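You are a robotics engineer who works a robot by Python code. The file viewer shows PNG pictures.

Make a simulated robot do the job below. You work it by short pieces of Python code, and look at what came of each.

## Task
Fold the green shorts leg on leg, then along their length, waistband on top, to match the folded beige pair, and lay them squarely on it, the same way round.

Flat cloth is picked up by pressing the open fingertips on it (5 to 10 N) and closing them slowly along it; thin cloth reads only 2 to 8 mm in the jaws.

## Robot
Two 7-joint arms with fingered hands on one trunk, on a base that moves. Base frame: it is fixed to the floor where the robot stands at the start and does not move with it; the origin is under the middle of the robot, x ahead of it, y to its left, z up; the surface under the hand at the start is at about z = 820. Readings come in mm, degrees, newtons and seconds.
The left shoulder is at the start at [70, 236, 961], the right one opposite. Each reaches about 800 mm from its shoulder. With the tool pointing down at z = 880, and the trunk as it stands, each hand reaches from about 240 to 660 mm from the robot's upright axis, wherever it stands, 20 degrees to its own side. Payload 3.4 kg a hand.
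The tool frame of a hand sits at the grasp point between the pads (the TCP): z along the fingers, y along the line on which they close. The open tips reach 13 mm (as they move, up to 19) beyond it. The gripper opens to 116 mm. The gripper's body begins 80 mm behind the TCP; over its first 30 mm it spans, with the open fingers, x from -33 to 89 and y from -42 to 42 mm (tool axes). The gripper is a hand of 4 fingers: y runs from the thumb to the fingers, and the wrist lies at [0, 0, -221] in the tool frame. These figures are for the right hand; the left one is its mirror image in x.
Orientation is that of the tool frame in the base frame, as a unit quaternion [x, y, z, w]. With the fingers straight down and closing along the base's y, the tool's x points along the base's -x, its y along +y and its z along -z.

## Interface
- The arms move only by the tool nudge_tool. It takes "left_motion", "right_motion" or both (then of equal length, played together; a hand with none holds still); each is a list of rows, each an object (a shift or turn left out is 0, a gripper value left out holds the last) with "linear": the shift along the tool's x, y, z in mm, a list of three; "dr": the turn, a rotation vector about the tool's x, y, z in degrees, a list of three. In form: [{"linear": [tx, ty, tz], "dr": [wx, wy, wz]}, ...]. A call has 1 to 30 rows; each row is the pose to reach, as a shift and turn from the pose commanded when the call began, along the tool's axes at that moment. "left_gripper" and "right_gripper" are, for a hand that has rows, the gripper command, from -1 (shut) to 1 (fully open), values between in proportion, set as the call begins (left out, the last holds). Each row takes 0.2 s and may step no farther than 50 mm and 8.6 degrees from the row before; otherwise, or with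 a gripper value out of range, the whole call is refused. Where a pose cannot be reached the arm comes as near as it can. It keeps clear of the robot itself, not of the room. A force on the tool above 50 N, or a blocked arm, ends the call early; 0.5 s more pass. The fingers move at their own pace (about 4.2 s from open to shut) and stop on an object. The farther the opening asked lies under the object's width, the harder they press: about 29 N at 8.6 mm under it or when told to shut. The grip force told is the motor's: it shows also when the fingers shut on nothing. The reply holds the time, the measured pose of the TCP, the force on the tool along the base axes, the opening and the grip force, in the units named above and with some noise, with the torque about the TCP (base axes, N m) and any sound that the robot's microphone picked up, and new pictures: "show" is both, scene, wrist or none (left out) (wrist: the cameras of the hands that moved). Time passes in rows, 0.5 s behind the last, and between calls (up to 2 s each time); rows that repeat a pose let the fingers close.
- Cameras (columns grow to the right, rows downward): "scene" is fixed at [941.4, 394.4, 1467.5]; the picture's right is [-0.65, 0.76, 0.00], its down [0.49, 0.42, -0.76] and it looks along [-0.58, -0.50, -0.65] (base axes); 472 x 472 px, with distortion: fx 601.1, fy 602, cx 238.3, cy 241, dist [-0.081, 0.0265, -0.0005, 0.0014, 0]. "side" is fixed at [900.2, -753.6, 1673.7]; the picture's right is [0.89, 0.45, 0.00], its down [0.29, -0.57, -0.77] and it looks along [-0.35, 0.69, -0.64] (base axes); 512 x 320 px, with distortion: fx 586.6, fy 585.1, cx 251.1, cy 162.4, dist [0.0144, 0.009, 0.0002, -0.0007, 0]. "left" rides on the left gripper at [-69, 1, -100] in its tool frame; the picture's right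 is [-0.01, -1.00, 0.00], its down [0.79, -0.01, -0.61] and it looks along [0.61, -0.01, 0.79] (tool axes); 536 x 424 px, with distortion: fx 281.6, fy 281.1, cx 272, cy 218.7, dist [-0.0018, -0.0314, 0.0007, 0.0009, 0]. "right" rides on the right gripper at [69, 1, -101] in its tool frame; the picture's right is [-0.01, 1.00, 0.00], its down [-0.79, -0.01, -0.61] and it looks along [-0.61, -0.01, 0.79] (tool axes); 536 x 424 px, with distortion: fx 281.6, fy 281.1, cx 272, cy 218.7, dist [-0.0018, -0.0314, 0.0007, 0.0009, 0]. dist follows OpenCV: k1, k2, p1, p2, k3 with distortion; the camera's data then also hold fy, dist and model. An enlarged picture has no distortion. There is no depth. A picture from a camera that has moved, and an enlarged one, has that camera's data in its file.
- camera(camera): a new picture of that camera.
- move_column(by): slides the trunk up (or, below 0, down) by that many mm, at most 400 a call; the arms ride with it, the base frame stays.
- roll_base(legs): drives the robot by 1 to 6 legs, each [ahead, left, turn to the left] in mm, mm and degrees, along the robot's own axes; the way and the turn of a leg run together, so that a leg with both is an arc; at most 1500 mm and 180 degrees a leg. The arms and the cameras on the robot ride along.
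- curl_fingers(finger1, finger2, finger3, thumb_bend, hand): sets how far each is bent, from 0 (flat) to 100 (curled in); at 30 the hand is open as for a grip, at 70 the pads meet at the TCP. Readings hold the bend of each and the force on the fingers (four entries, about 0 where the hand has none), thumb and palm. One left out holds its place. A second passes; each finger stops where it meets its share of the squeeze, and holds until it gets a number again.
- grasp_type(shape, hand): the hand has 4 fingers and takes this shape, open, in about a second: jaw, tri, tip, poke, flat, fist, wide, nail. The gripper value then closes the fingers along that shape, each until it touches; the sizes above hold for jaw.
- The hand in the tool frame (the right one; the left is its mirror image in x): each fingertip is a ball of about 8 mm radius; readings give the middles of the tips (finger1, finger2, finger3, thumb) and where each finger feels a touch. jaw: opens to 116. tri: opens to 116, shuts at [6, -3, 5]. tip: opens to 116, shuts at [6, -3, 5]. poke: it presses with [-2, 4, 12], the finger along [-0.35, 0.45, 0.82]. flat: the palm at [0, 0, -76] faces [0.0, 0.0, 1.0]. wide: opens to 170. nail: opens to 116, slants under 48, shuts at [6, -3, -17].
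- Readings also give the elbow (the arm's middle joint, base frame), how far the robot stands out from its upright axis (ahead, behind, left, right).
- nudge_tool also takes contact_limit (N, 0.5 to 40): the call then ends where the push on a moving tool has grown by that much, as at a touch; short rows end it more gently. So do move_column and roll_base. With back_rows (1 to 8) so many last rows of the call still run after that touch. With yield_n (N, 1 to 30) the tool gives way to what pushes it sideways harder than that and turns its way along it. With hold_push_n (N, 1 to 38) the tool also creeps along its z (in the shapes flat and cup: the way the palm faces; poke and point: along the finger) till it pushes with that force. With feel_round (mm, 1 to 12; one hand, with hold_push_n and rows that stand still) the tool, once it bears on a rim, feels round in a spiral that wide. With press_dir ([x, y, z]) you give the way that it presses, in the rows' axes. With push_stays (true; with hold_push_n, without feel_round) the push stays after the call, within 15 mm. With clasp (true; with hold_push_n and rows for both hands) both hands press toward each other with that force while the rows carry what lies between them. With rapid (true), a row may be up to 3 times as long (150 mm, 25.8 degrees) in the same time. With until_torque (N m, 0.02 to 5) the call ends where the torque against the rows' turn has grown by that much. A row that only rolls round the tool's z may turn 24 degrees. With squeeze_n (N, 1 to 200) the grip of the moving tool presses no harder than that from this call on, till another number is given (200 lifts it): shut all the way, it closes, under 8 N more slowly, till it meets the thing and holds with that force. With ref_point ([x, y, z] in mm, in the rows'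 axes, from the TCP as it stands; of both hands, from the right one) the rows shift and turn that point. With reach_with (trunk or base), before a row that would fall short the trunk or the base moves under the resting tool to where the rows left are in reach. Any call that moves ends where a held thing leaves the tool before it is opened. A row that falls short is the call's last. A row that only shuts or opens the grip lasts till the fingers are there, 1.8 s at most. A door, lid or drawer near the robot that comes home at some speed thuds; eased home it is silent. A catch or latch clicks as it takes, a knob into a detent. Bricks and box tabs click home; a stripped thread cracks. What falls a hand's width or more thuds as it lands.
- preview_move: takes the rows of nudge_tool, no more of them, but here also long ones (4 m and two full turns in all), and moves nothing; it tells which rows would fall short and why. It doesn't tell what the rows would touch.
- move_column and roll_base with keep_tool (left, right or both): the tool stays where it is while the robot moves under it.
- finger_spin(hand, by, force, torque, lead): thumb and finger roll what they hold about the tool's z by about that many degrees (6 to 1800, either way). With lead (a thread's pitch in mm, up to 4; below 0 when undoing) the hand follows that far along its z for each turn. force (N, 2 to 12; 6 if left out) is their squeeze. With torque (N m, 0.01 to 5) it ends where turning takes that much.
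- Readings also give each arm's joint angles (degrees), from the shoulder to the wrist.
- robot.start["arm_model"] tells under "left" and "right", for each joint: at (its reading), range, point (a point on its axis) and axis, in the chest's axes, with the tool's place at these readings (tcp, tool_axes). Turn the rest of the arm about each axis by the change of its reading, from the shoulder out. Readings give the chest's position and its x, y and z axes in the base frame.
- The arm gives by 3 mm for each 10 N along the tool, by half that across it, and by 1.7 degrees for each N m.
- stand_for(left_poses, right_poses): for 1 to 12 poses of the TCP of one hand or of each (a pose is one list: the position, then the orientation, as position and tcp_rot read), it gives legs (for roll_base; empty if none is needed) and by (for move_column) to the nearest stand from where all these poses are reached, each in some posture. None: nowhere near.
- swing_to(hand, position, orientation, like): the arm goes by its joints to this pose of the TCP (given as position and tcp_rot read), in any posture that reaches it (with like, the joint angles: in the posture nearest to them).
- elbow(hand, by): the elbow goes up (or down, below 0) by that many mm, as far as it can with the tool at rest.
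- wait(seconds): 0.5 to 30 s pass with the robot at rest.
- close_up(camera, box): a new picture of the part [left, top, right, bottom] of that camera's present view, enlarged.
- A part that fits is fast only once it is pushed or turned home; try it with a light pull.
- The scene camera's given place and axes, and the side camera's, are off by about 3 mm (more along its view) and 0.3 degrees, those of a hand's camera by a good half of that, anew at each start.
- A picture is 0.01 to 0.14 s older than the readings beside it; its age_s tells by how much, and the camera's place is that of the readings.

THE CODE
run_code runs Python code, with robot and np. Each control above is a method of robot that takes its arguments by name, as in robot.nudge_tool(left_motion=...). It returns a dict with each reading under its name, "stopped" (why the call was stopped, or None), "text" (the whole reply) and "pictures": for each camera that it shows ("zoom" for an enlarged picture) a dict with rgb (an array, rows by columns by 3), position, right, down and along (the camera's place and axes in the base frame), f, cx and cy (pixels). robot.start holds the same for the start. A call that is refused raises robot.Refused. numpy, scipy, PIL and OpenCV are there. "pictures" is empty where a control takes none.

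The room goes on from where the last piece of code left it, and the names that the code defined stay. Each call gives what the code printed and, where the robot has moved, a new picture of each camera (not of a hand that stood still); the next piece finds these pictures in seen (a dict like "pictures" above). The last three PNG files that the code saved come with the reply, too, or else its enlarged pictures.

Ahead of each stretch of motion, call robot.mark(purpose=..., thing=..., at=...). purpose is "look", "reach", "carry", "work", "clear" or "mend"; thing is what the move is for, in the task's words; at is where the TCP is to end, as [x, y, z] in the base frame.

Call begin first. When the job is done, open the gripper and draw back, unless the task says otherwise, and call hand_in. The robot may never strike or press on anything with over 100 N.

Request:
begin()

```text
The code runs in /workdir/runs/start0.
time_s: 0.0
left_position: [525.6, 211.8, 1081.6]
left_tcp_rot: [0.0, 1.0, 0.0, -0.001]
left_wrist_force: [0.0, 0.0, 0.0]
left_torque: [0.0, 0.0, 0.0]
left_finger_gap: 115.9
left_grasp_force: 0.0
left_shape: jaw
left_bend: [30.0, 30.0, 30.0, 30.0]
left_finger forces: [0.1, 0.1, 0.0, 0.0, 0.1, 0.1]
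left_fingertips: [[-18.6, 66.3, 4.3], [19.2, 66.1, 4.2], [18.9, -66.0, 4.8], [-19.4, -66.2, 5.4]]
left_joint angles: [139.4, 10.8, -133.2, 34.1, -39.2, 115.1, -74.2]
left_elbow: [262.0, 267.0, 1155.0]
right_position: [442.9, -202.1, 1106.2]
right_tcp_rot: [0.005, 1.0, 0.0, 0.001]
right_wrist_force: [0.0, 0.0, 0.0]
right_torque: [0.0, 0.0, 0.0]
right_finger_gap: 115.9
right_grasp_force: 0.0
right_shape: jaw
right_bend: [30.0, 30.0, 30.0, 30.0]
right_finger forces: [0.1, 0.1, 0.0, 0.0, 0.0, 0.0]
right_fingertips: [[18.8, 66.8, 5.0], [-18.5, 66.4, 5.5], [-18.6, -66.3, 5.5], [18.7, -66.0, 5.1]]
right_joint angles: [158.0, 20.6, -135.5, 63.0, -32.2, 110.8, 117.7]
right_elbow: [188.0, -313.0, 1197.0]
trunk travel left (down, up): [-468.0, 472.0]
robot x, y, heading: [2.7, 0.0, -0.0]
stands out: [620.0, 260.0, 340.0, 390.0]
chest position: [2.6, -0.1, 961.1]
chest axes: [[1.0, 0.0, -0.0027], [0.0, 1.0, 0.0001], [0.0027, -0.0001, 1.0]]
at 0 s; pictures: scene, right, left, side
```

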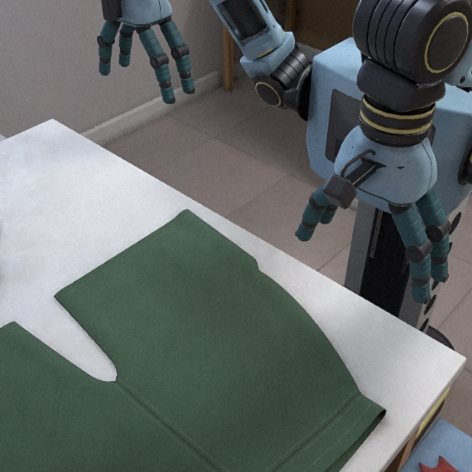

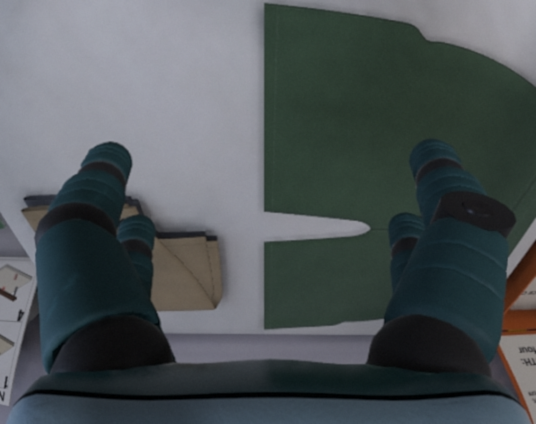

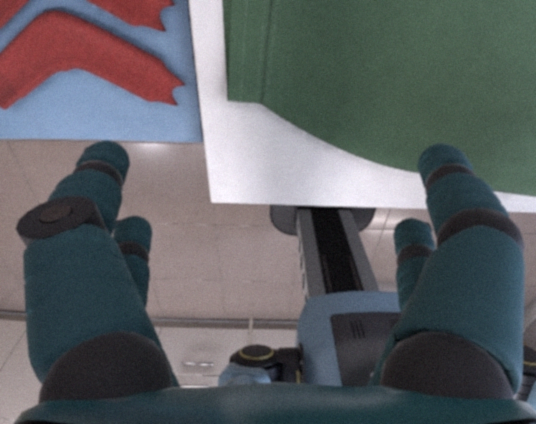

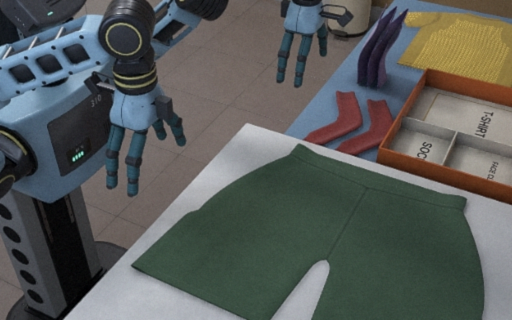

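```python
import numpy as np, cv2
from PIL import Image
print(robot.start.keys())
for k,v in robot.start['pictures'].items():
    print(k,{a:(b if a!='rgb' else b.shape) for a,b in v.items()})
print(robot.start['arm_model'])
for k,v in robot.start['pictures'].items():
    im=Image.fromarray(v['rgb']); im=im.resize((im.width*2,im.height*2),Image.LANCZOS); im.save(f's_{k}.png')
```

```text
dict_keys(['stopped', 'text', 'time_s', 'left_position', 'left_tcp_rot', 'left_wrist_force', 'left_torque', 'left_finger_gap', 'left_grasp_force', 'left_shape', 'left_bend', 'left_finger forces', 'left_fingertips', 'left_joint angles', 'left_elbow', 'right_position', 'right_tcp_rot', 'right_wrist_force', 'right_torque', 'right_finger_gap', 'right_grasp_force', 'right_shape', 'right_bend', 'right_finger forces', 'right_fingertips', 'right_joint angles', 'right_elbow', 'trunk travel left (down, up)', 'robot x, y, heading', 'stands out', 'chest position', 'chest axes', 'pictures', 'arm_model'])
scene {'position': array([ 941.4,  394.4, 1467.5]), 'right': array([-0.653 ,  0.7574,  0.    ]), 'down': array([ 0.4902,  0.4226, -0.7623]), 'along': array([-0.5774, -0.4978, -0.6472]), 'f': 601.1, 'cx': 238.3, 'cy': 241.0, 'fy': 602.0, 'dist': array([-0.081 ,  0.0265, -0.0005,  0.0014,  0.    ]), 'model': 'radial', 'age_s': 0.096, 'rgb': (472, 472, 3)}
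right {'position': array([ 374. , -200.8, 1206.2]), 'right': array([ 1.920e-02,  9.998e-01, -3.000e-04]), 'down': array([ 0.7935, -0.015 ,  0.6084]), 'along': array([ 0.6083, -0.0119, -0.7936]), 'f': 281.6, 'cx': 272.0, 'cy': 218.7, 'fy': 281.1, 'dist': array([-0.0018, -0.0314,  0.0007,  0.0009,  0.    ]), 'model': 'radial', 'age_s': 0.05, 'rgb': (424, 536, 3)}
left {'position': array([ 595. ,  212.7, 1182. ]), 'right': array([ 8.6e-03, -1.0e+00, -1.0e-04]), 'down': array([-0.794 , -0.0069,  0.6079]), 'along': array([-0.6079, -0.0051, -0.794 ]), 'f': 281.6, 'cx': 272.0, 'cy': 218.7, 'fy': 281.1, 'dist': array([-0.0018, -0.0314,  0.0007,  0.0009,  0.    ]), 'model': 'radial', 'age_s': 0.043, 'rgb': (424, 536, 3)}
side {'position': array([ 900.2, -753.6, 1673.7]), 'right': array([0.8919, 0.4523, 0.    ]), 'down': array([ 0.2879, -0.5677, -0.7712]), 'along': array([-0.3488,  0.6878, -0.6366]), 'f': 586.6, 'cx': 251.1, 'cy': 162.4, 'fy': 585.1, 'dist': array([ 0.0144,  0.009 ,  0.0002, -0.0007,  0.    ]), 'model': 'radial', 'age_s': 0.055, 'rgb': (320, 512, 3)}
{'left': {'at': [139.39, 10.8, -133.23, 34.15, -39.19, 115.11, -74.21], 'range': [[-66.0, 170.0], [-23.0, 147.0], [-147.0, 147.0], [2.0, 144.0], [-164.0, 164.0], [-115.0, 115.0], [-172.0, 172.0]], 'point': [[67.4, 169.3, 0.3], [67.4, 236.2, 0.2], [119.7, 251.6, 61.6], [259.2, 266.9, 194.9], [339.4, 263.0, 256.6], [518.9, 212.1, 344.8], [519.1, 212.1, 289.8]], 'axis': [[0.0, -1.0, 0.0001], [-0.761, 0.0001, 0.6488], [-0.6373, -0.1875, -0.7475], [0.4712, 0.6727, -0.5704], [-0.8697, 0.2466, -0.4275], [0.2724, 0.9622, 0.0009], [-0.0036, 0.0, 1.0]], 'slides': [False, False, False, False, False, False, False], 'tcp': [519.7, 212.1, 123.4], 'tool_axes': [[-1.0, 0.0003, -0.0036], [0.0003, 1.0, 0.0], [0.0036, 0.0, -1.0]]}, 'right':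 {'at': [157.96, 20.6, -135.46, 63.04, -32.23, 110.83, 117.66], 'range': [[-66.0, 170.0], [-23.0, 147.0], [-147.0, 147.0], [2.0, 144.0], [-164.0, 164.0], [-115.0, 115.0], [-172.0, 172.0]], 'point': [[67.4, -169.1, 0.3], [67.4, -236.0, 0.3], [96.0, -264.8, 71.6], [184.4, -313.4, 236.8], [264.1, -289.5, 294.6], [435.3, -201.7, 369.1], [435.7, -201.7, 314.1]], 'axis': [[0.0, -1.0, 0.0001], [0.9279, 0.0, -0.3727], [0.3489, -0.3517, 0.8687], [-0.5575, 0.6672, 0.494], [0.8296, 0.4258, 0.3611], [-0.4553, 0.8904, -0.0039], [0.007, -0.0008, -1.0]], 'slides': [False, False, False, False, False, False, False], 'tcp': [436.9, -201.8, 147.7], 'tool_axes': [[-0.9999, 0.0102, -0.007], [0.0102, 0.9999, -0.0007], [0.007, -0.0008, -1.0]]}}
at 0 s; pictures: s_right.png, s_left.png, s_side.png
```

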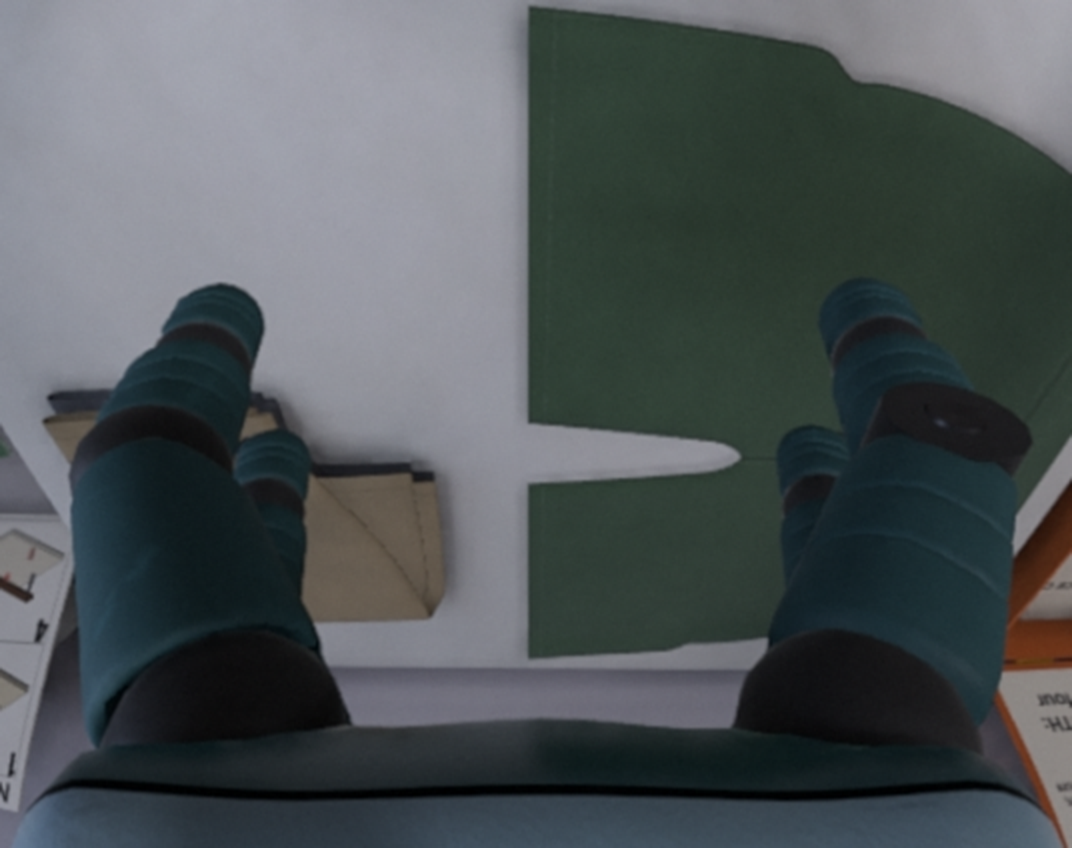

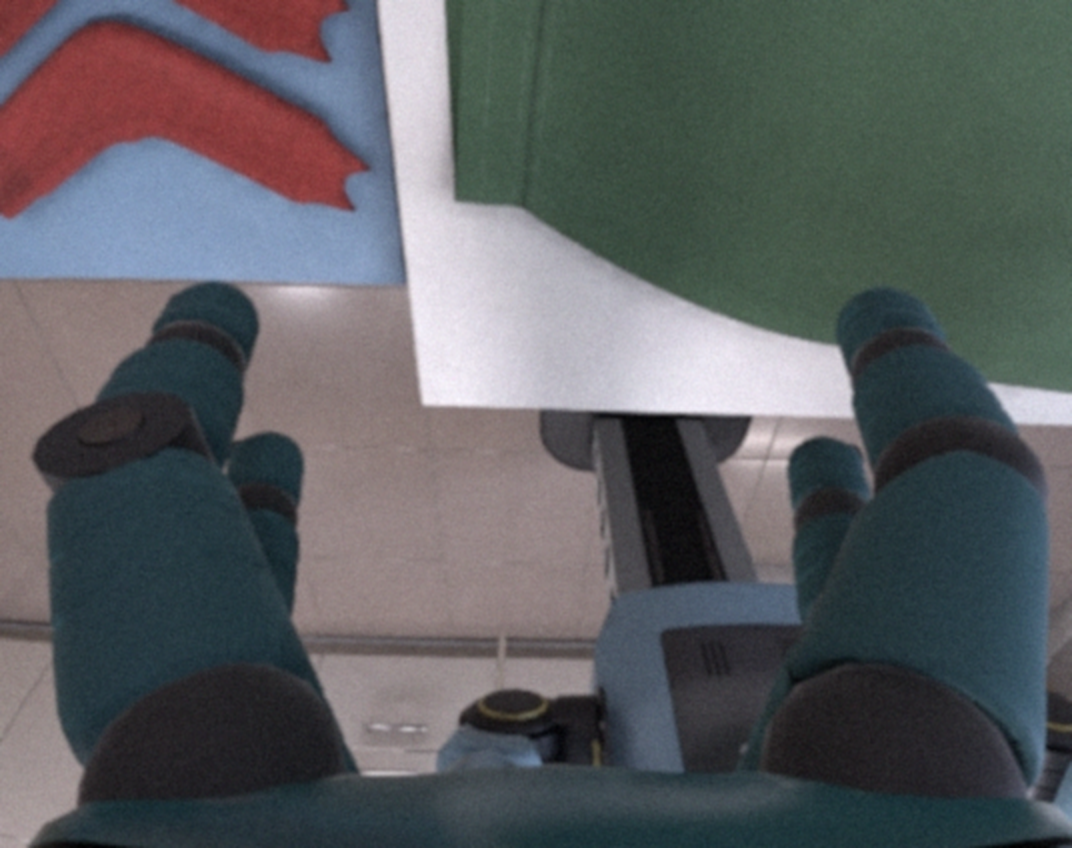

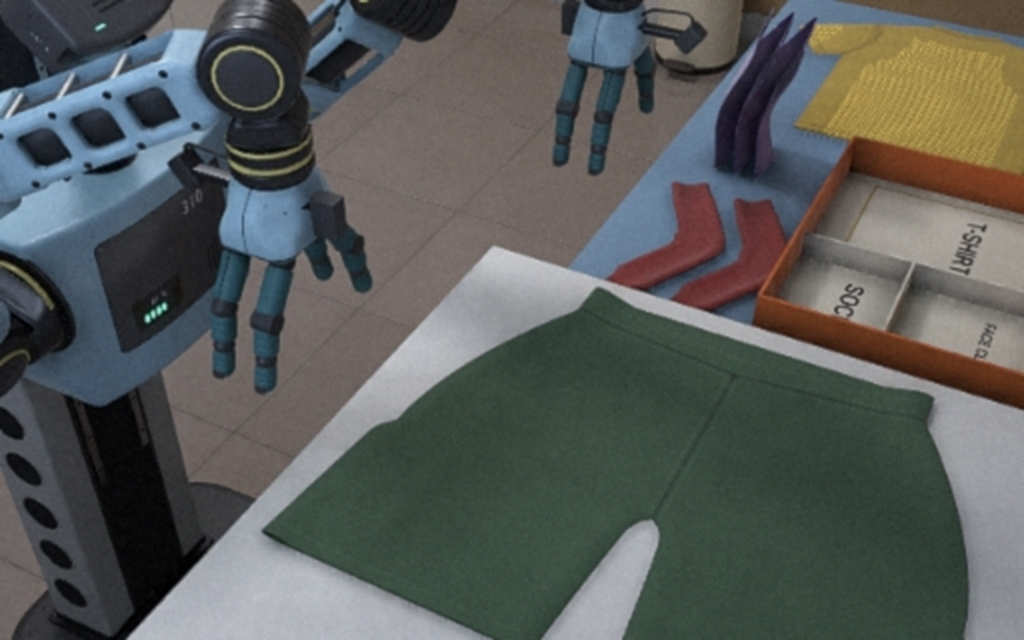

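```python
def proj(c,P):
    P=np.asarray(P,float); d=P-c['position']
    x=d@c['right']; y=d@c['down']; z=d@c['along']
    z=np.where(z<1e-3,np.nan,z)
    x=x/z;y=y/z
    k=c.get('dist',None)
    if k is not None:
        k1,k2,p1,p2,k3=k; r2=x*x+y*y; s=1+k1*r2+k2*r2*r2+k3*r2**3
        bad=r2>2.2
        x,y=x*s+2*p1*x*y+p2*(r2+2*x*x), y*s+p1*(r2+2*y*y)+2*p2*x*y
        x=np.where(bad,np.nan,x)
    return np.stack([c['f']*x+c['cx'],c.get('fy',c['f'])*y+c['cy']],-1)
def ray(c,u,v):
    K=np.array([[c['f'],0,c['cx']],[0,c.get('fy',c['f']),c['cy']],[0,0,1]])
    k=c.get('dist',None)
    p=cv2.undistortPointsIter(np.array([[[u,v]]],float),K,np.array(k if k is not None else np.zeros(5),float),None,None,(3,100,1e-9))[0,0]
    d=p[0]*c['right']+p[1]*c['down']+c['along']; return d/np.linalg.norm(d)
def hit(c,u,v,z=820):
    d=ray(c,u,v); return c['position']+d*(z-c['position'][2])/d[2]
def tri(*obs):
    A=np.zeros((3,3));b=np.zeros(3)
    for c,u,v in obs:
        d=ray(c,u,v);M=np.eye(3)-np.outer(d,d);A+=M;b+=M@c['position']
    p=np.linalg.solve(A,b)
    return p,[float(np.linalg.norm(np.cross(p-c['position'],ray(c,u,v)))) for c,u,v in obs]
def ortho(c,z=820,xr=(200,1100),yr=(-900,400),s=1.0,grid=50,gain=1.0):
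    # picture: up = +x, left = +y
    H=int((xr[1]-xr[0])*s);W=int((yr[1]-yr[0])*s)
    X=xr[1]-(np.arange(H)+.5)/s;Y=yr[1]-(np.arange(W)+.5)/s
    P=np.stack([np.repeat(X[:,None],W,1),np.repeat(Y[None],H,0),np.full((H,W),z)],-1)
    uv=np.nan_to_num(proj(c,P),nan=-10).astype(np.float32)
    im=cv2.remap(c['rgb'],uv[...,0],uv[...,1],cv2.INTER_CUBIC)
    im=np.clip(im.astype(float)*gain,0,255).astype(np.uint8)
    if grid:
        ov=im.copy()
        for x in range(int(np.ceil(xr[0]/grid))*grid,xr[1],grid):
            r=int((xr[1]-x)*s);cv2.line(ov,(0,r),(W,r),(255,255,0),1)
        for y in range(int(np.ceil(yr[0]/grid))*grid,yr[1],grid):
            q=int((yr[1]-y)*s);cv2.line(ov,(q,0),(q,H),(255,255,0),1)
        im=cv2.addWeighted(ov,.25,im,.75,0)
        for x in range(int(np.ceil(xr[0]/grid))*grid,xr[1],grid):
            r=int((xr[1]-x)*s);cv2.putText(im,str(x),(2,r-2),0,.4,(255,60,60),1)
        for y in range(int(np.ceil(yr[0]/grid))*grid,yr[1],grid):
            q=int((yr[1]-y)*s);cv2.putText(im,str(y),(q+1,12),0,.4,(255,60,60),1)
    return im
def save(im,n): Image.fromarray(im).save(n)
P0=robot.start['pictures']
save(ortho(P0['right'],gain=1.4),'o_right.png')
save(ortho(P0['side']),'o_side.png')
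save(ortho(P0['scene']),'o_scene.png')
```

```text
at 0 s; pictures: o_right.png, o_side.png, o_scene.png
```

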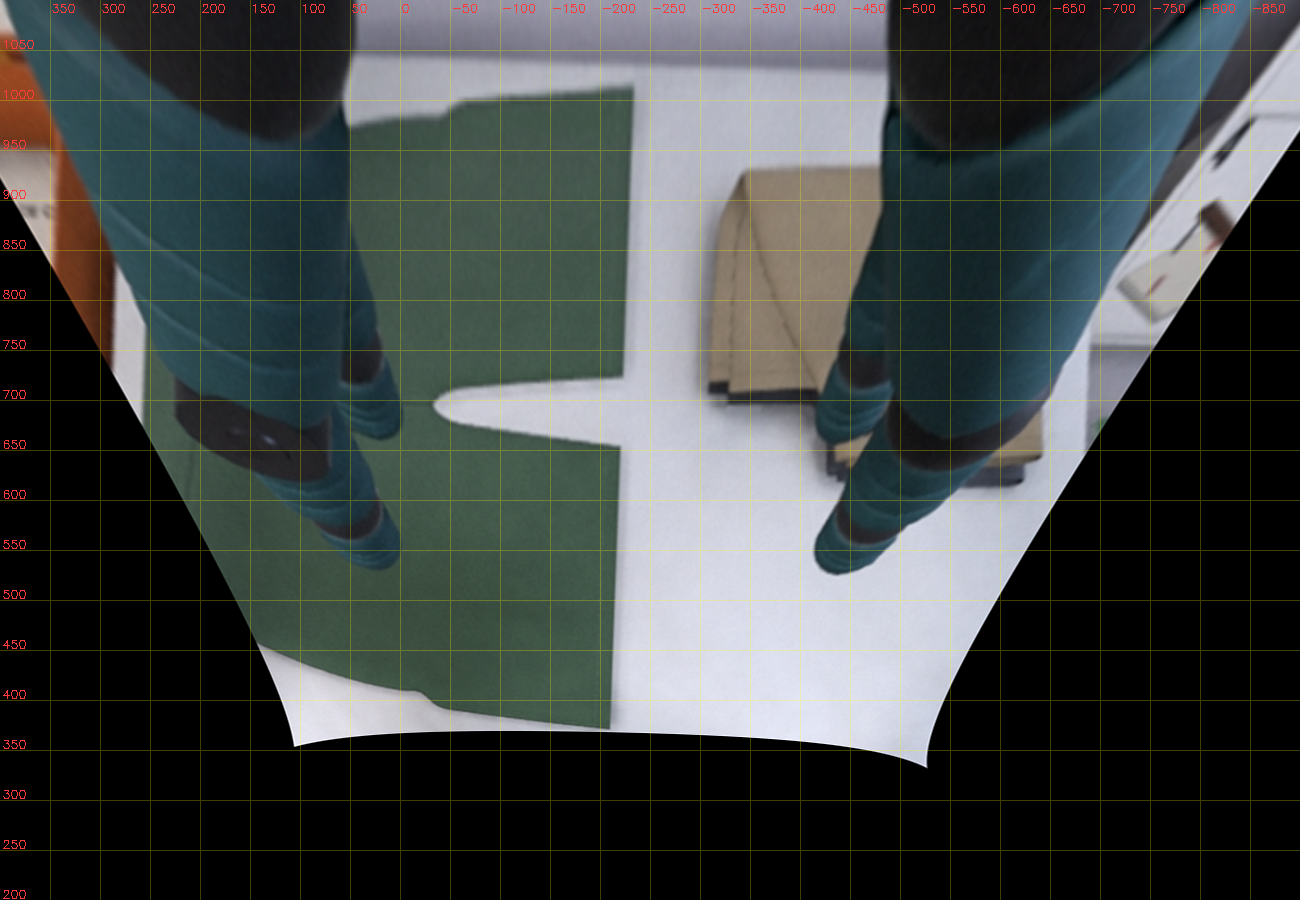

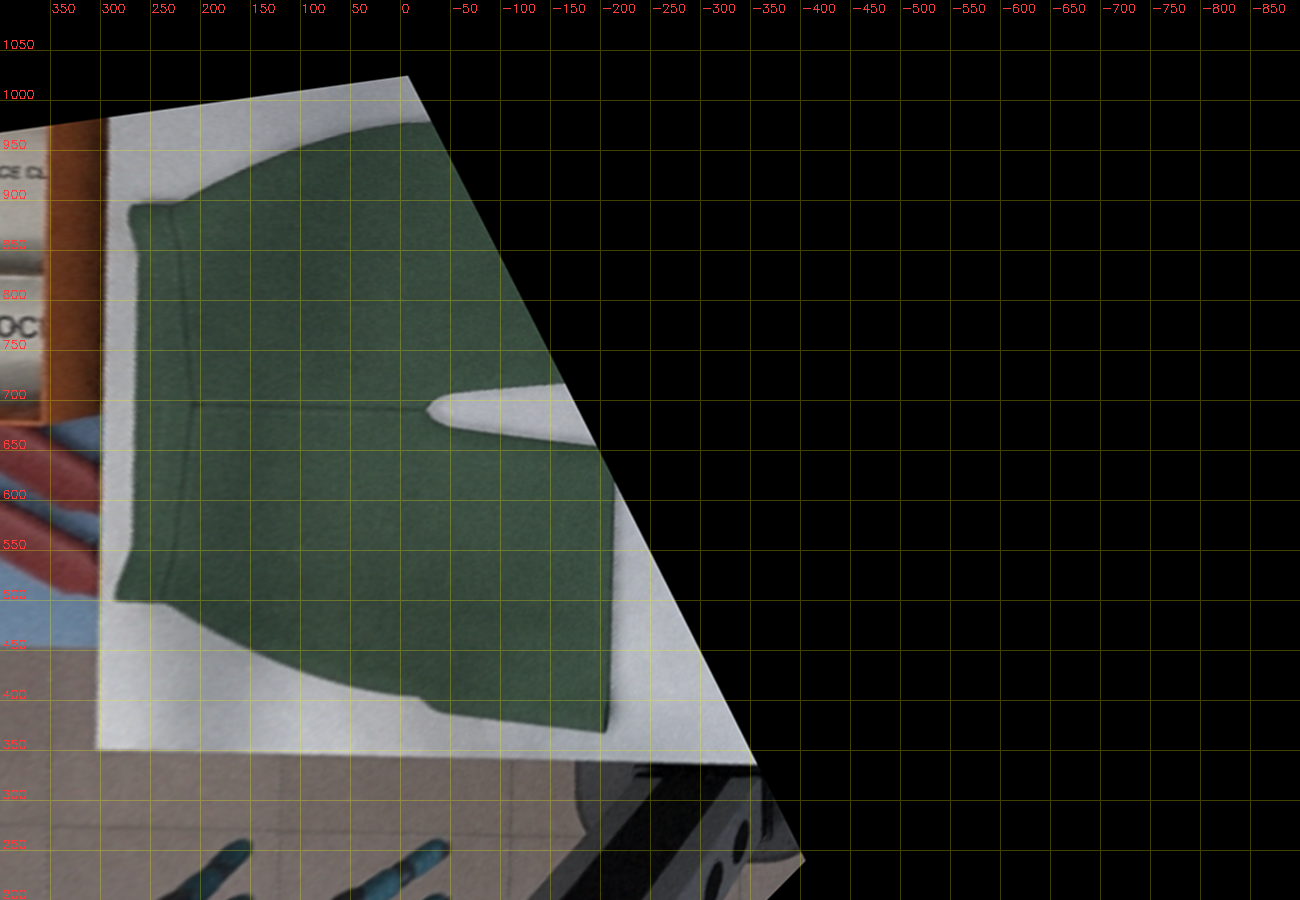

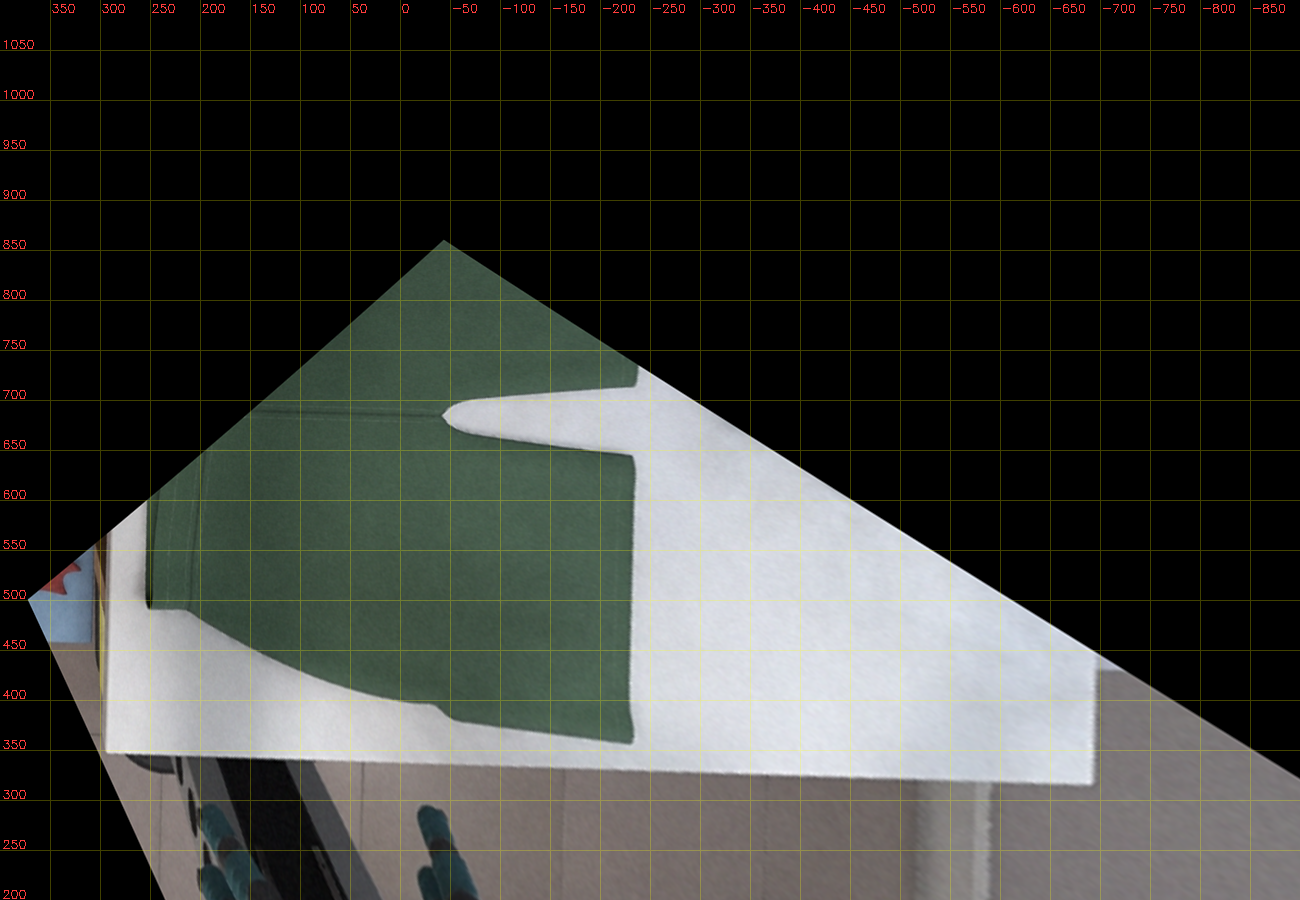

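```python
Z={}
def zoom(cam,box,name,gain=1.0):
    r=robot.close_up(camera=cam,box=box); c=r['pictures']['zoom']; Z[name]=c
    im=np.clip(c['rgb'].astype(float)*gain,0,255).astype(np.uint8)
    if im.shape[1]<800: im=cv2.resize(im,None,fx=2,fy=2,interpolation=cv2.INTER_CUBIC)
    save(im,name+'.png'); print(name,c['rgb'].shape,c['f'],c['cx'],c['cy']); return c
zoom('right',[130,215,240,325],'z_beige1',1.6)
zoom('right',[10,175,160,275],'z_beige2',1.6)
zoom('right',[0,240,130,420],'z_card',1.4)
```

```text
z_beige1 (421, 536, 3) 1070.3 600.4 14.1
z_beige2 (421, 536, 3) 950.6 914.8 189.1
z_card (421, 536, 3) 580.5 729.7 -44.2
at 0 s; pictures: z_beige1.png, z_beige2.png, z_card.png
```

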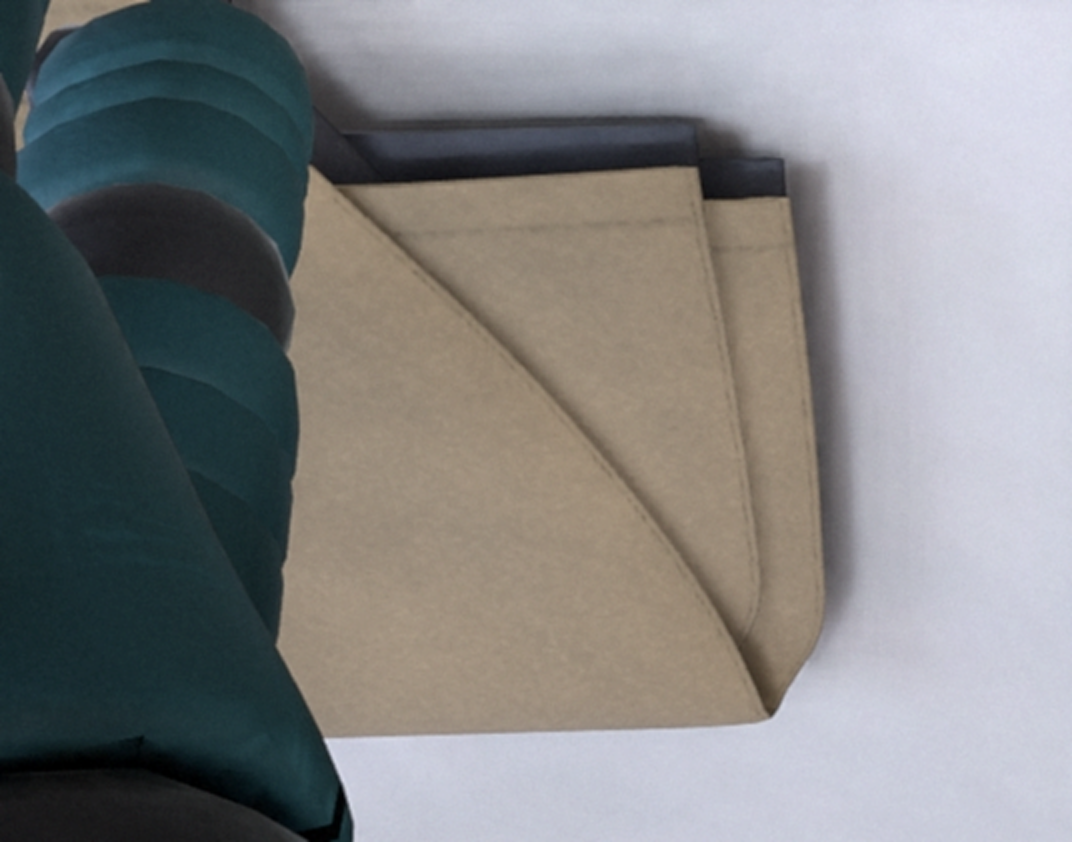

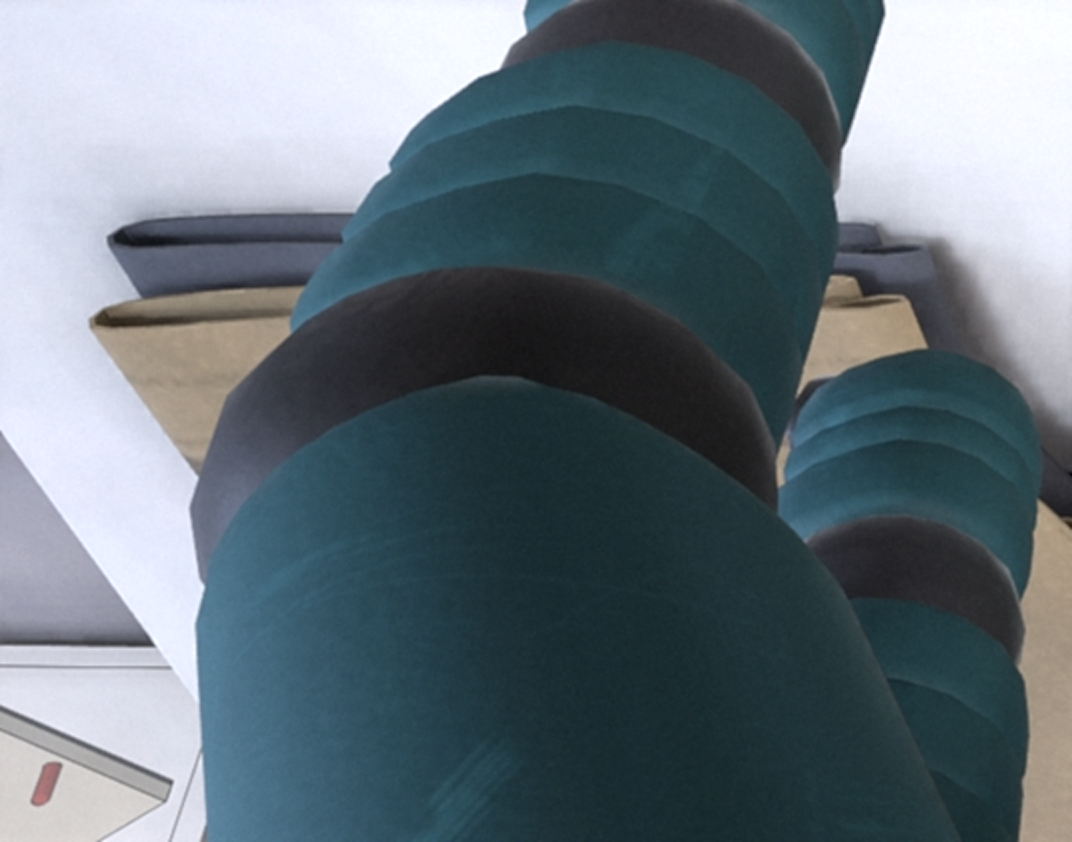

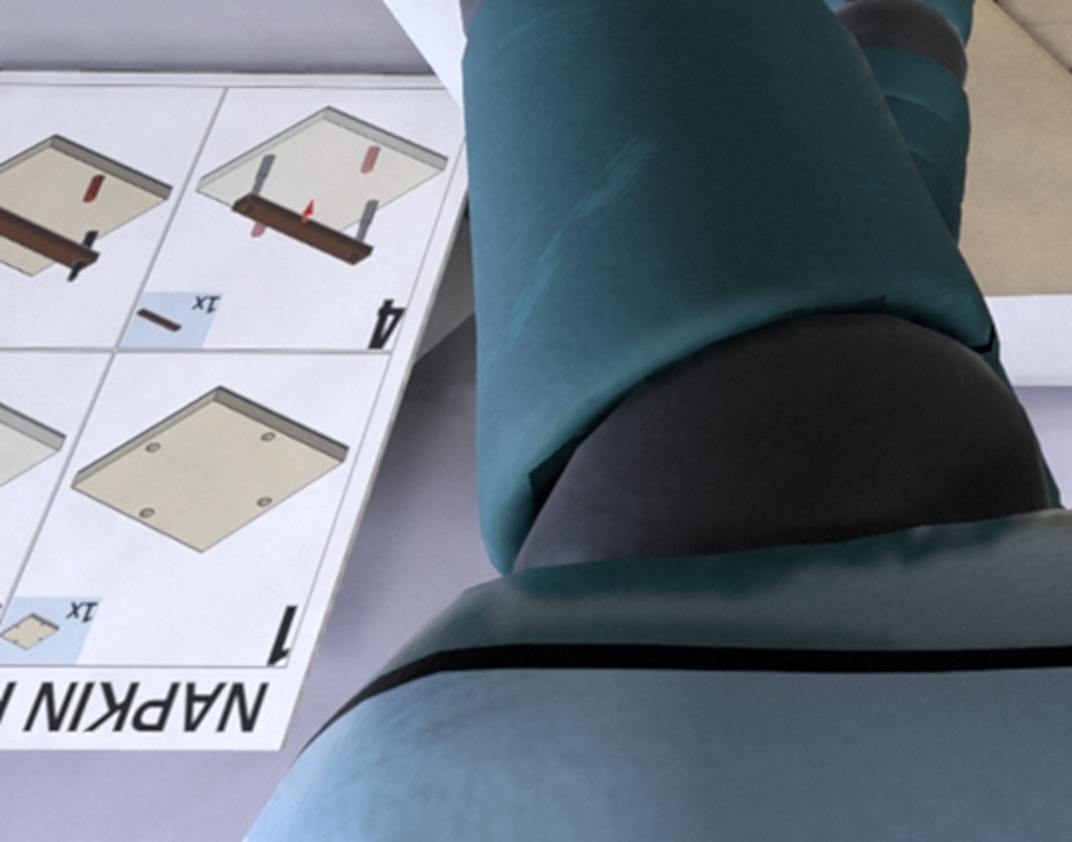

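```python
zoom('scene',[300,260,472,472],'z_sc1',1.8)
zoom('side',[0,120,200,320],'z_sd1',1.8)
zoom('left',[190,180,430,400],'z_l1',1.5)
```

```text
z_sc1 (472, 472, 3) 1307.8 -68.6 -41.4
z_sd1 (320, 512, 3) 937.4 417.8 67.8
z_l1 (421, 536, 3) 530.3 194.7 73.2
at 0 s; pictures: z_sc1.png, z_sd1.png, z_l1.png
```

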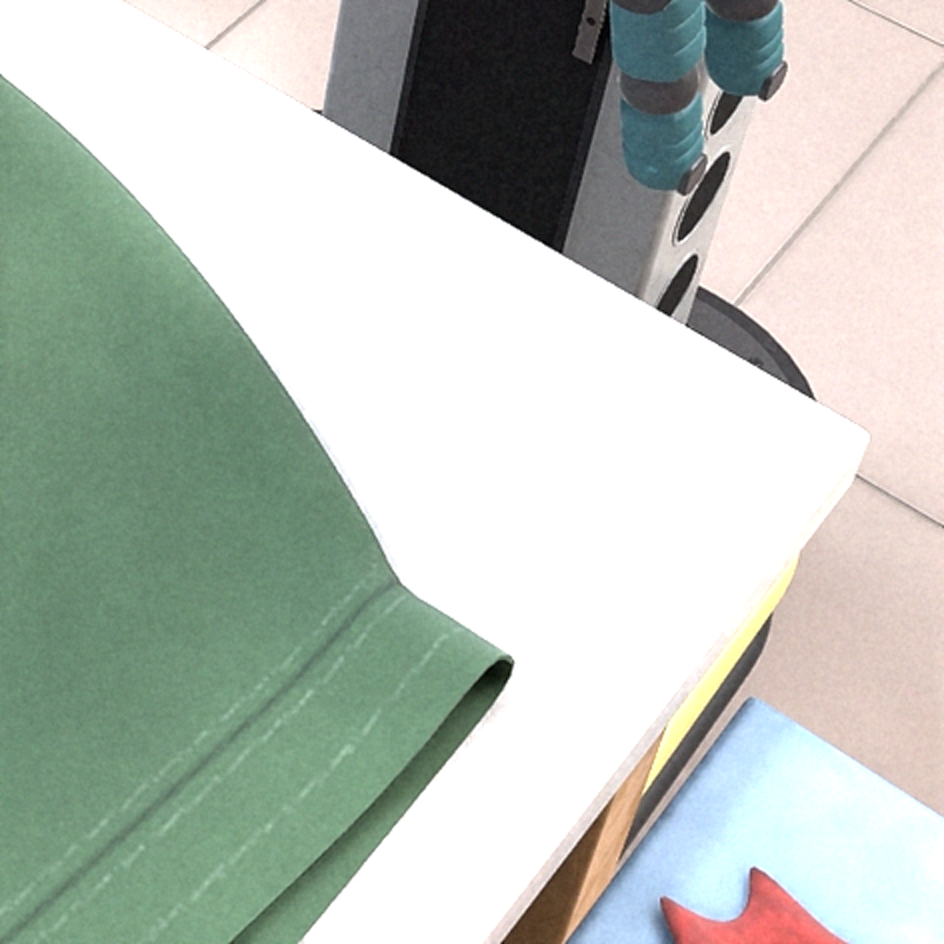

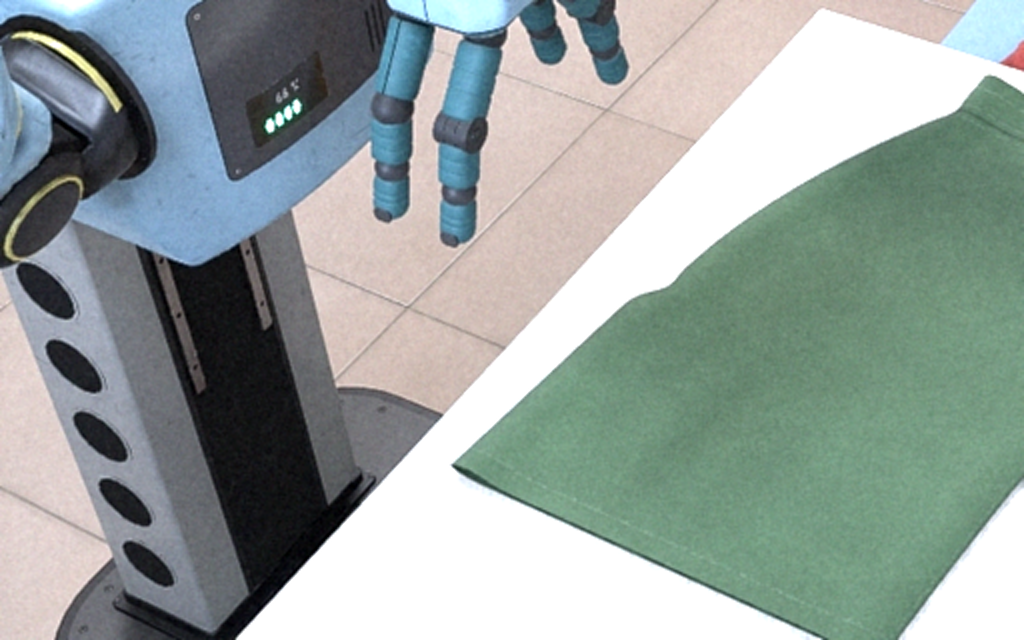

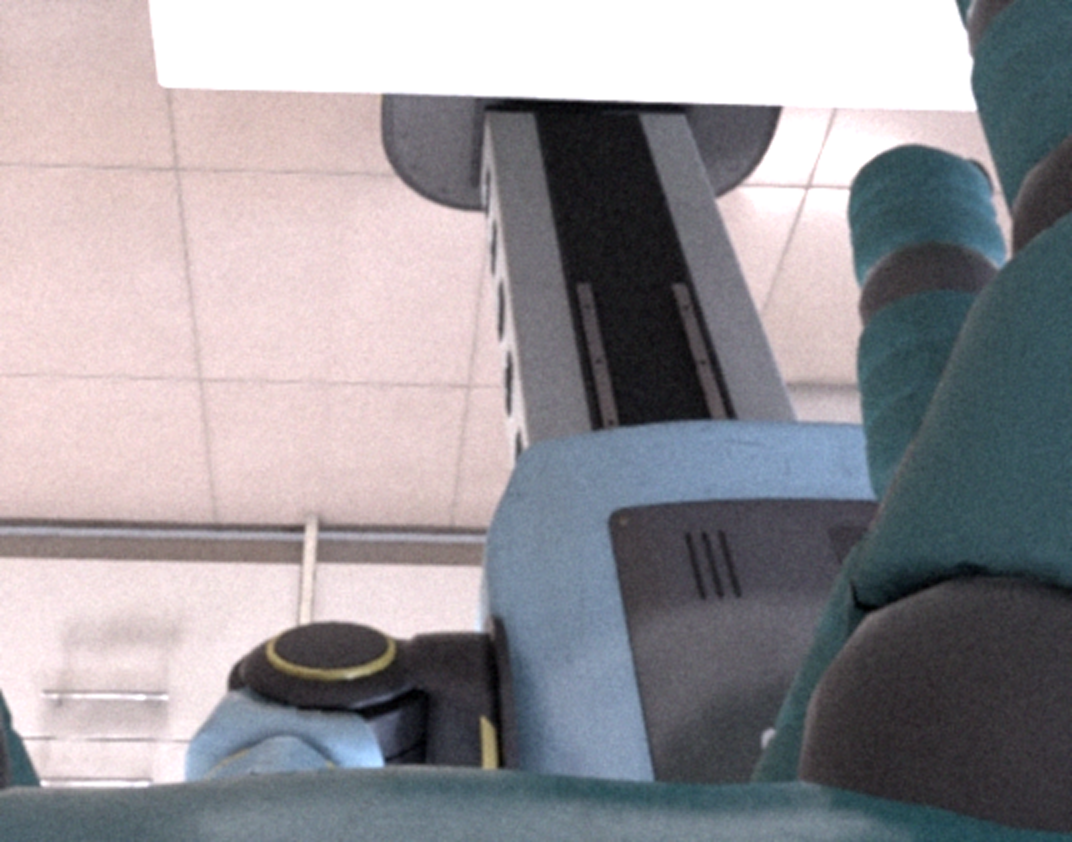

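```python
def zp(n,u,v): return (Z[n],u/2-.25,v/2-.25)
print('table corner',tri(zp('z_sc1',870,433),zp('z_sd1',822,9),zp('z_l1',160,86)))
print('waist corner',tri(zp('z_sc1',512,657),zp('z_sd1',990,75),(P0['left'],228,100)))
print('rail end L',tri(zp('z_sc1',582,62),zp('z_sd1',266,330),zp('z_l1',585,283)))
print('rail end R',tri(zp('z_sd1',200,392),zp('z_l1',681,283)))
print('col foot L',tri(zp('z_sd1',360,470),zp('z_l1',487,112)))
print('col foot R',tri(zp('z_sd1',215,632),zp('z_l1',686,114)))
print('hem corner',tri(zp('z_sd1',453,465),(P0['right'],264.5,3),(P0['scene'],187,208)))
print('crotch',tri((P0['side'],326,260),(P0['right'],370,228.5),(P0['scene'],116,381)))
print('inner hem near',tri((P0['right'],264.5,211),(P0['scene'],54,295)))
print('inner hem far',tri((P0['right'],264.5,242),(P0['scene'],15,321)))
for z in (0,30,60,100,150): print('base front-left',z,hit(*zp('z_sc1',770,630),z),hit(*zp('z_sc1',640,830),z))
zoom('scene',[280,20,440,260],'z_sc2',1.4)
zoom('side',[0,0,160,220],'z_sd2',1.4)
zoom('scene',[400,380,472,472],'z_sc3',1.4)
```

```text
table corner (array([354.23390135, 298.74780583, 826.53165879]), [3.2806684340928114, 2.8146891437689283, 4.752491131755736])
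waist corner (array([509.15335375, 259.26616146, 843.56931024]), [3.028169754235848, 3.9390960475540706, 3.6762322442074944])
rail end L (array([-49.0796523 ,  35.4566212 , 528.37254253]), [4.112453032150219, 4.466084125239345, 4.450419677645991])
rail end R (array([-51.28113824, -44.51652409, 524.38265904]), [2.469848603296947, 2.4698486032970974])
col foot L (array([-54.60735438, 104.46587364, 267.74542178]), [2.381761551226544, 2.381761551226511])
col foot R (array([ -52.16879388, -105.26544001,  270.57108373]), [3.352765865861566, 3.3527658658615542])
hem corner (array([ 373.13671424, -212.08471874,  835.67978201]), [4.78545793202508, 3.7706772392761985, 3.847132678751503])
crotch (array([690.18891698, -34.70907836, 827.48376974]), [3.3872950590543307, 1.6195213606746177, 2.9823755891469124])
inner hem near (array([ 646.83878066, -219.85110168,  831.29297533]), [1.9305728750258764, 1.9305728750258526])
inner hem far (array([ 715.66006839, -221.60540056,  830.22089055]), [0.936522327099934, 0.936522327099965])
base front-left 0 [-209.30629822  188.10935898    0.        ] [-23.44463654 192.71152714   0.        ]
base front-left 30 [-185.78248974  192.32654415   30.        ] [ -3.72038502 196.8346305   30.        ]
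base front-left 60 [-162.25868126  196.54372932   60.        ] [ 16.00386649 200.95773387  60.        ]
base front-left 100 [-130.89360328  202.16664287  100.        ] [ 42.30286851 206.45520502 100.        ]
base front-left 150 [-91.68725581 209.19528481 150.        ] [ 75.17662103 213.32704396 150.        ]
z_sc2 (472, 472, 3) 1164.1 -3.1 434.8
z_sd2 (320, 512, 3) 852.2 379.9 236.1
z_sc3 (472, 472, 3) 2962.9 -752.6 -691.0
at 0 s; pictures: z_sc2.png, z_sd2.png, z_sc3.png
```

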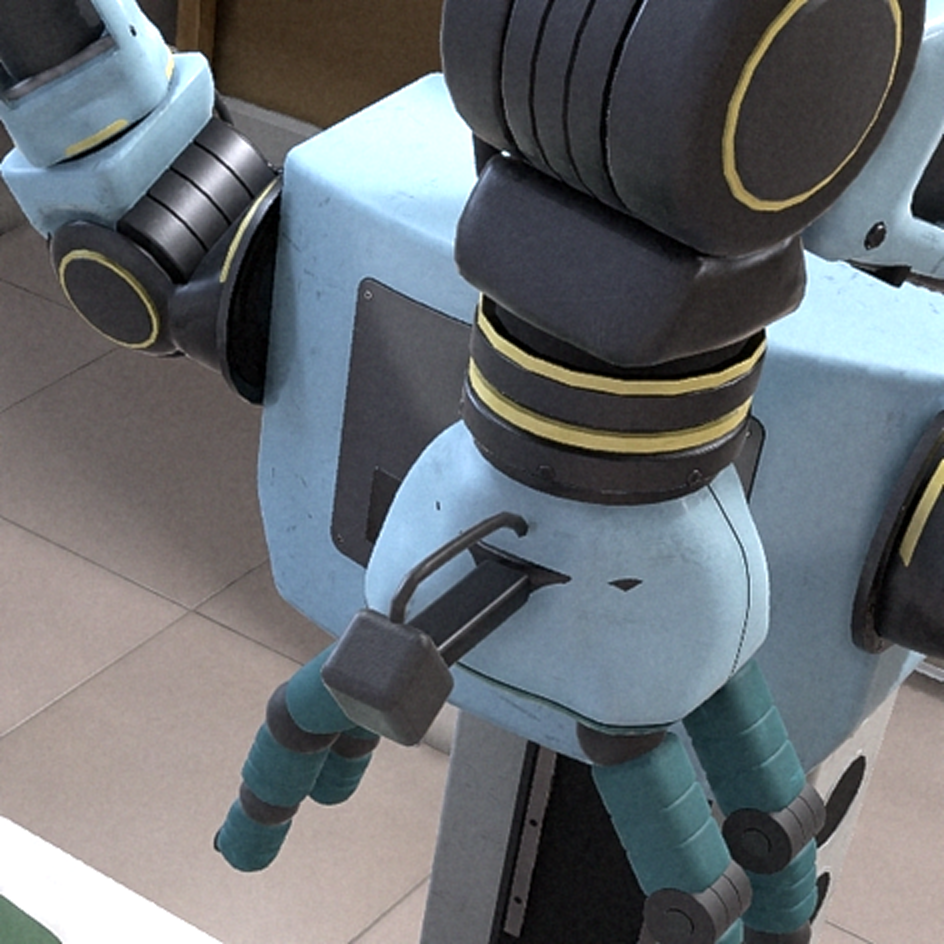

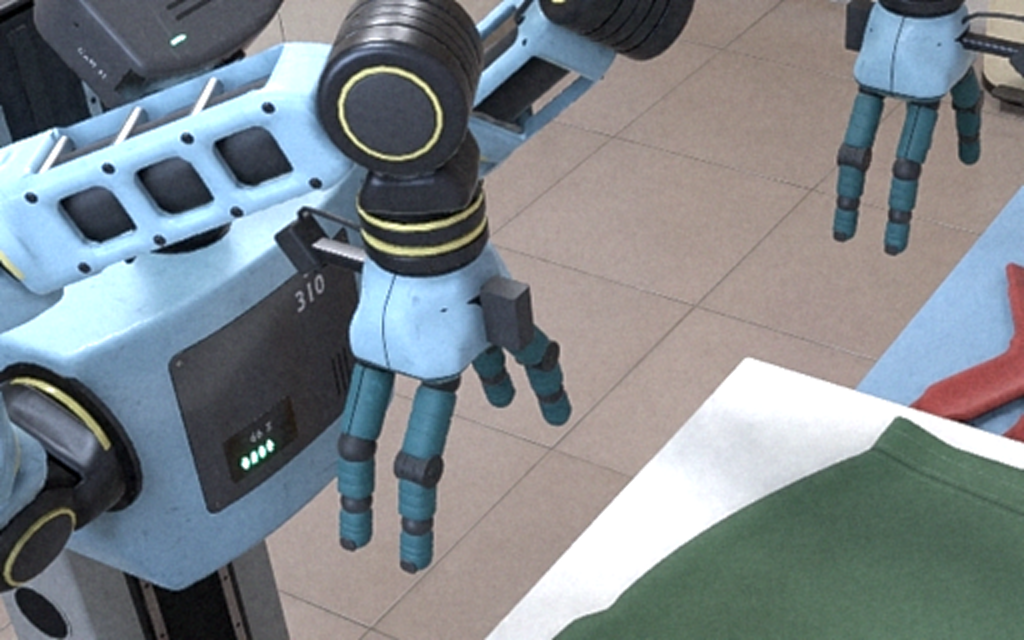

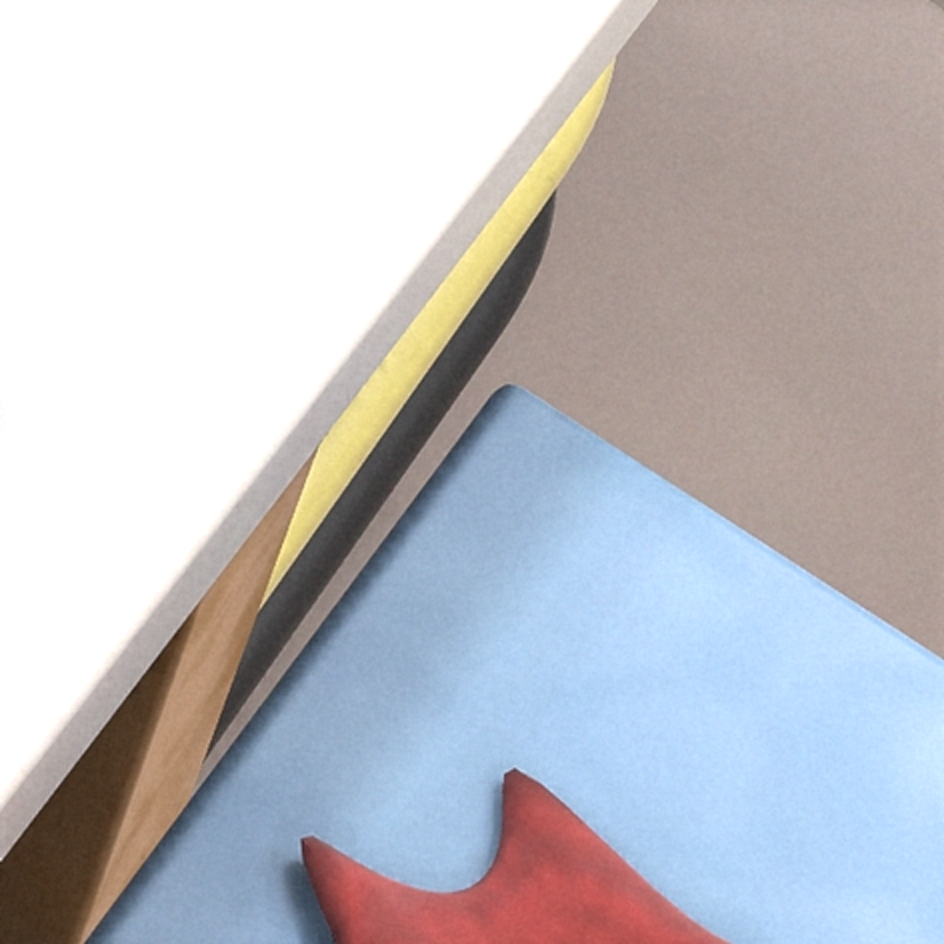

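```python
for nm,pts in {'outer edge':[(316,452),(200,790)],'inner edge':[(195,615),(82,938)]}.items():
    for u,v in pts:
        d=ray(*zp('z_sc3',u,v)); c=P0['scene']['position']
        print(nm,[np.round(c+d*(y-c[1])/d[1]) for y in (295,280,270,260,250)])
print('panel screws',tri(zp('z_sc2',368,294),zp('z_sd2',179,364)),tri(zp('z_sc2',340,538),zp('z_sd2',213,505)))
print('chest corner',tri(zp('z_sc2',275,585),zp('z_sd2',175,588)))
for x in (60,80,100,120):
    d=ray(*zp('z_l1',720,421)); c=P0['left']['position']; print(x,c+d*(x-c[0])/d[0])
for y in (-120,-140,-160):
    d=ray(*zp('z_sd2',175,588)); c=P0['side']['position']; print(y,c+d*(y-c[1])/d[1])
# table corners
print(hit(P0['scene'],52,119,823),hit(P0['scene'],466,358,823))
```

```text
outer edge [array([478., 295., 814.]), array([408., 280., 715.]), array([361., 270., 650.]), array([315., 260., 584.]), array([268., 250., 518.])]
outer edge [array([476., 295., 731.]), array([406., 280., 620.]), array([359., 270., 546.]), array([312., 260., 472.]), array([265., 250., 398.])]
inner edge [array([510., 295., 817.]), array([445., 280., 719.]), array([402., 270., 654.]), array([358., 260., 588.]), array([315., 250., 523.])]
inner edge [array([512., 295., 742.]), array([447., 280., 633.]), array([403., 270., 560.]), array([360., 260., 487.]), array([317., 250., 414.])]
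panel screws (array([124.24773087, -95.89299568, 998.17585494]), [2.6241388838362174, 2.624138883836134]) (array([122.08742628, -97.32299518, 872.12095977]), [2.1694824092489466, 2.1694824092489986])
chest corner (array([ 109.17964535, -139.69887063,  820.48502156]), [2.735657148979973, 2.735657148979804])
60 [ 60.           2.69211382 761.53401203]
80 [ 80.          10.54287592 777.25236672]
100 [100.          18.39363802 792.97072141]
120 [120.          26.24440012 808.6890761 ]
-120 [  85.09756801 -120.          790.4210093 ]
-140 [ 110.82681144 -140.          818.30229057]
-160 [ 136.55605487 -160.          846.18357184]
[ 320.49678901 -684.70825466  823.        ] [350.32701608 294.21522739 823.        ]
at 0 s; pictures: none, as the robot has not moved
```

```python
zoom('side',[420,170,500,230],'z_wfar',1.5)
zoom('right',[250,225,390,340],'z_farleg',2.0)
zoom('right',[250,0,390,110],'z_nearleg',2.0)
```

```text
z_wfar (320, 512, 3) 3124.7 -855.1 -40.6
z_farleg (421, 536, 3) 1025.3 92.7 -22.8
z_nearleg (421, 536, 3) 1029.3 88.8 819.9
at 0 s; pictures: z_wfar.png, z_farleg.png, z_nearleg.png
```

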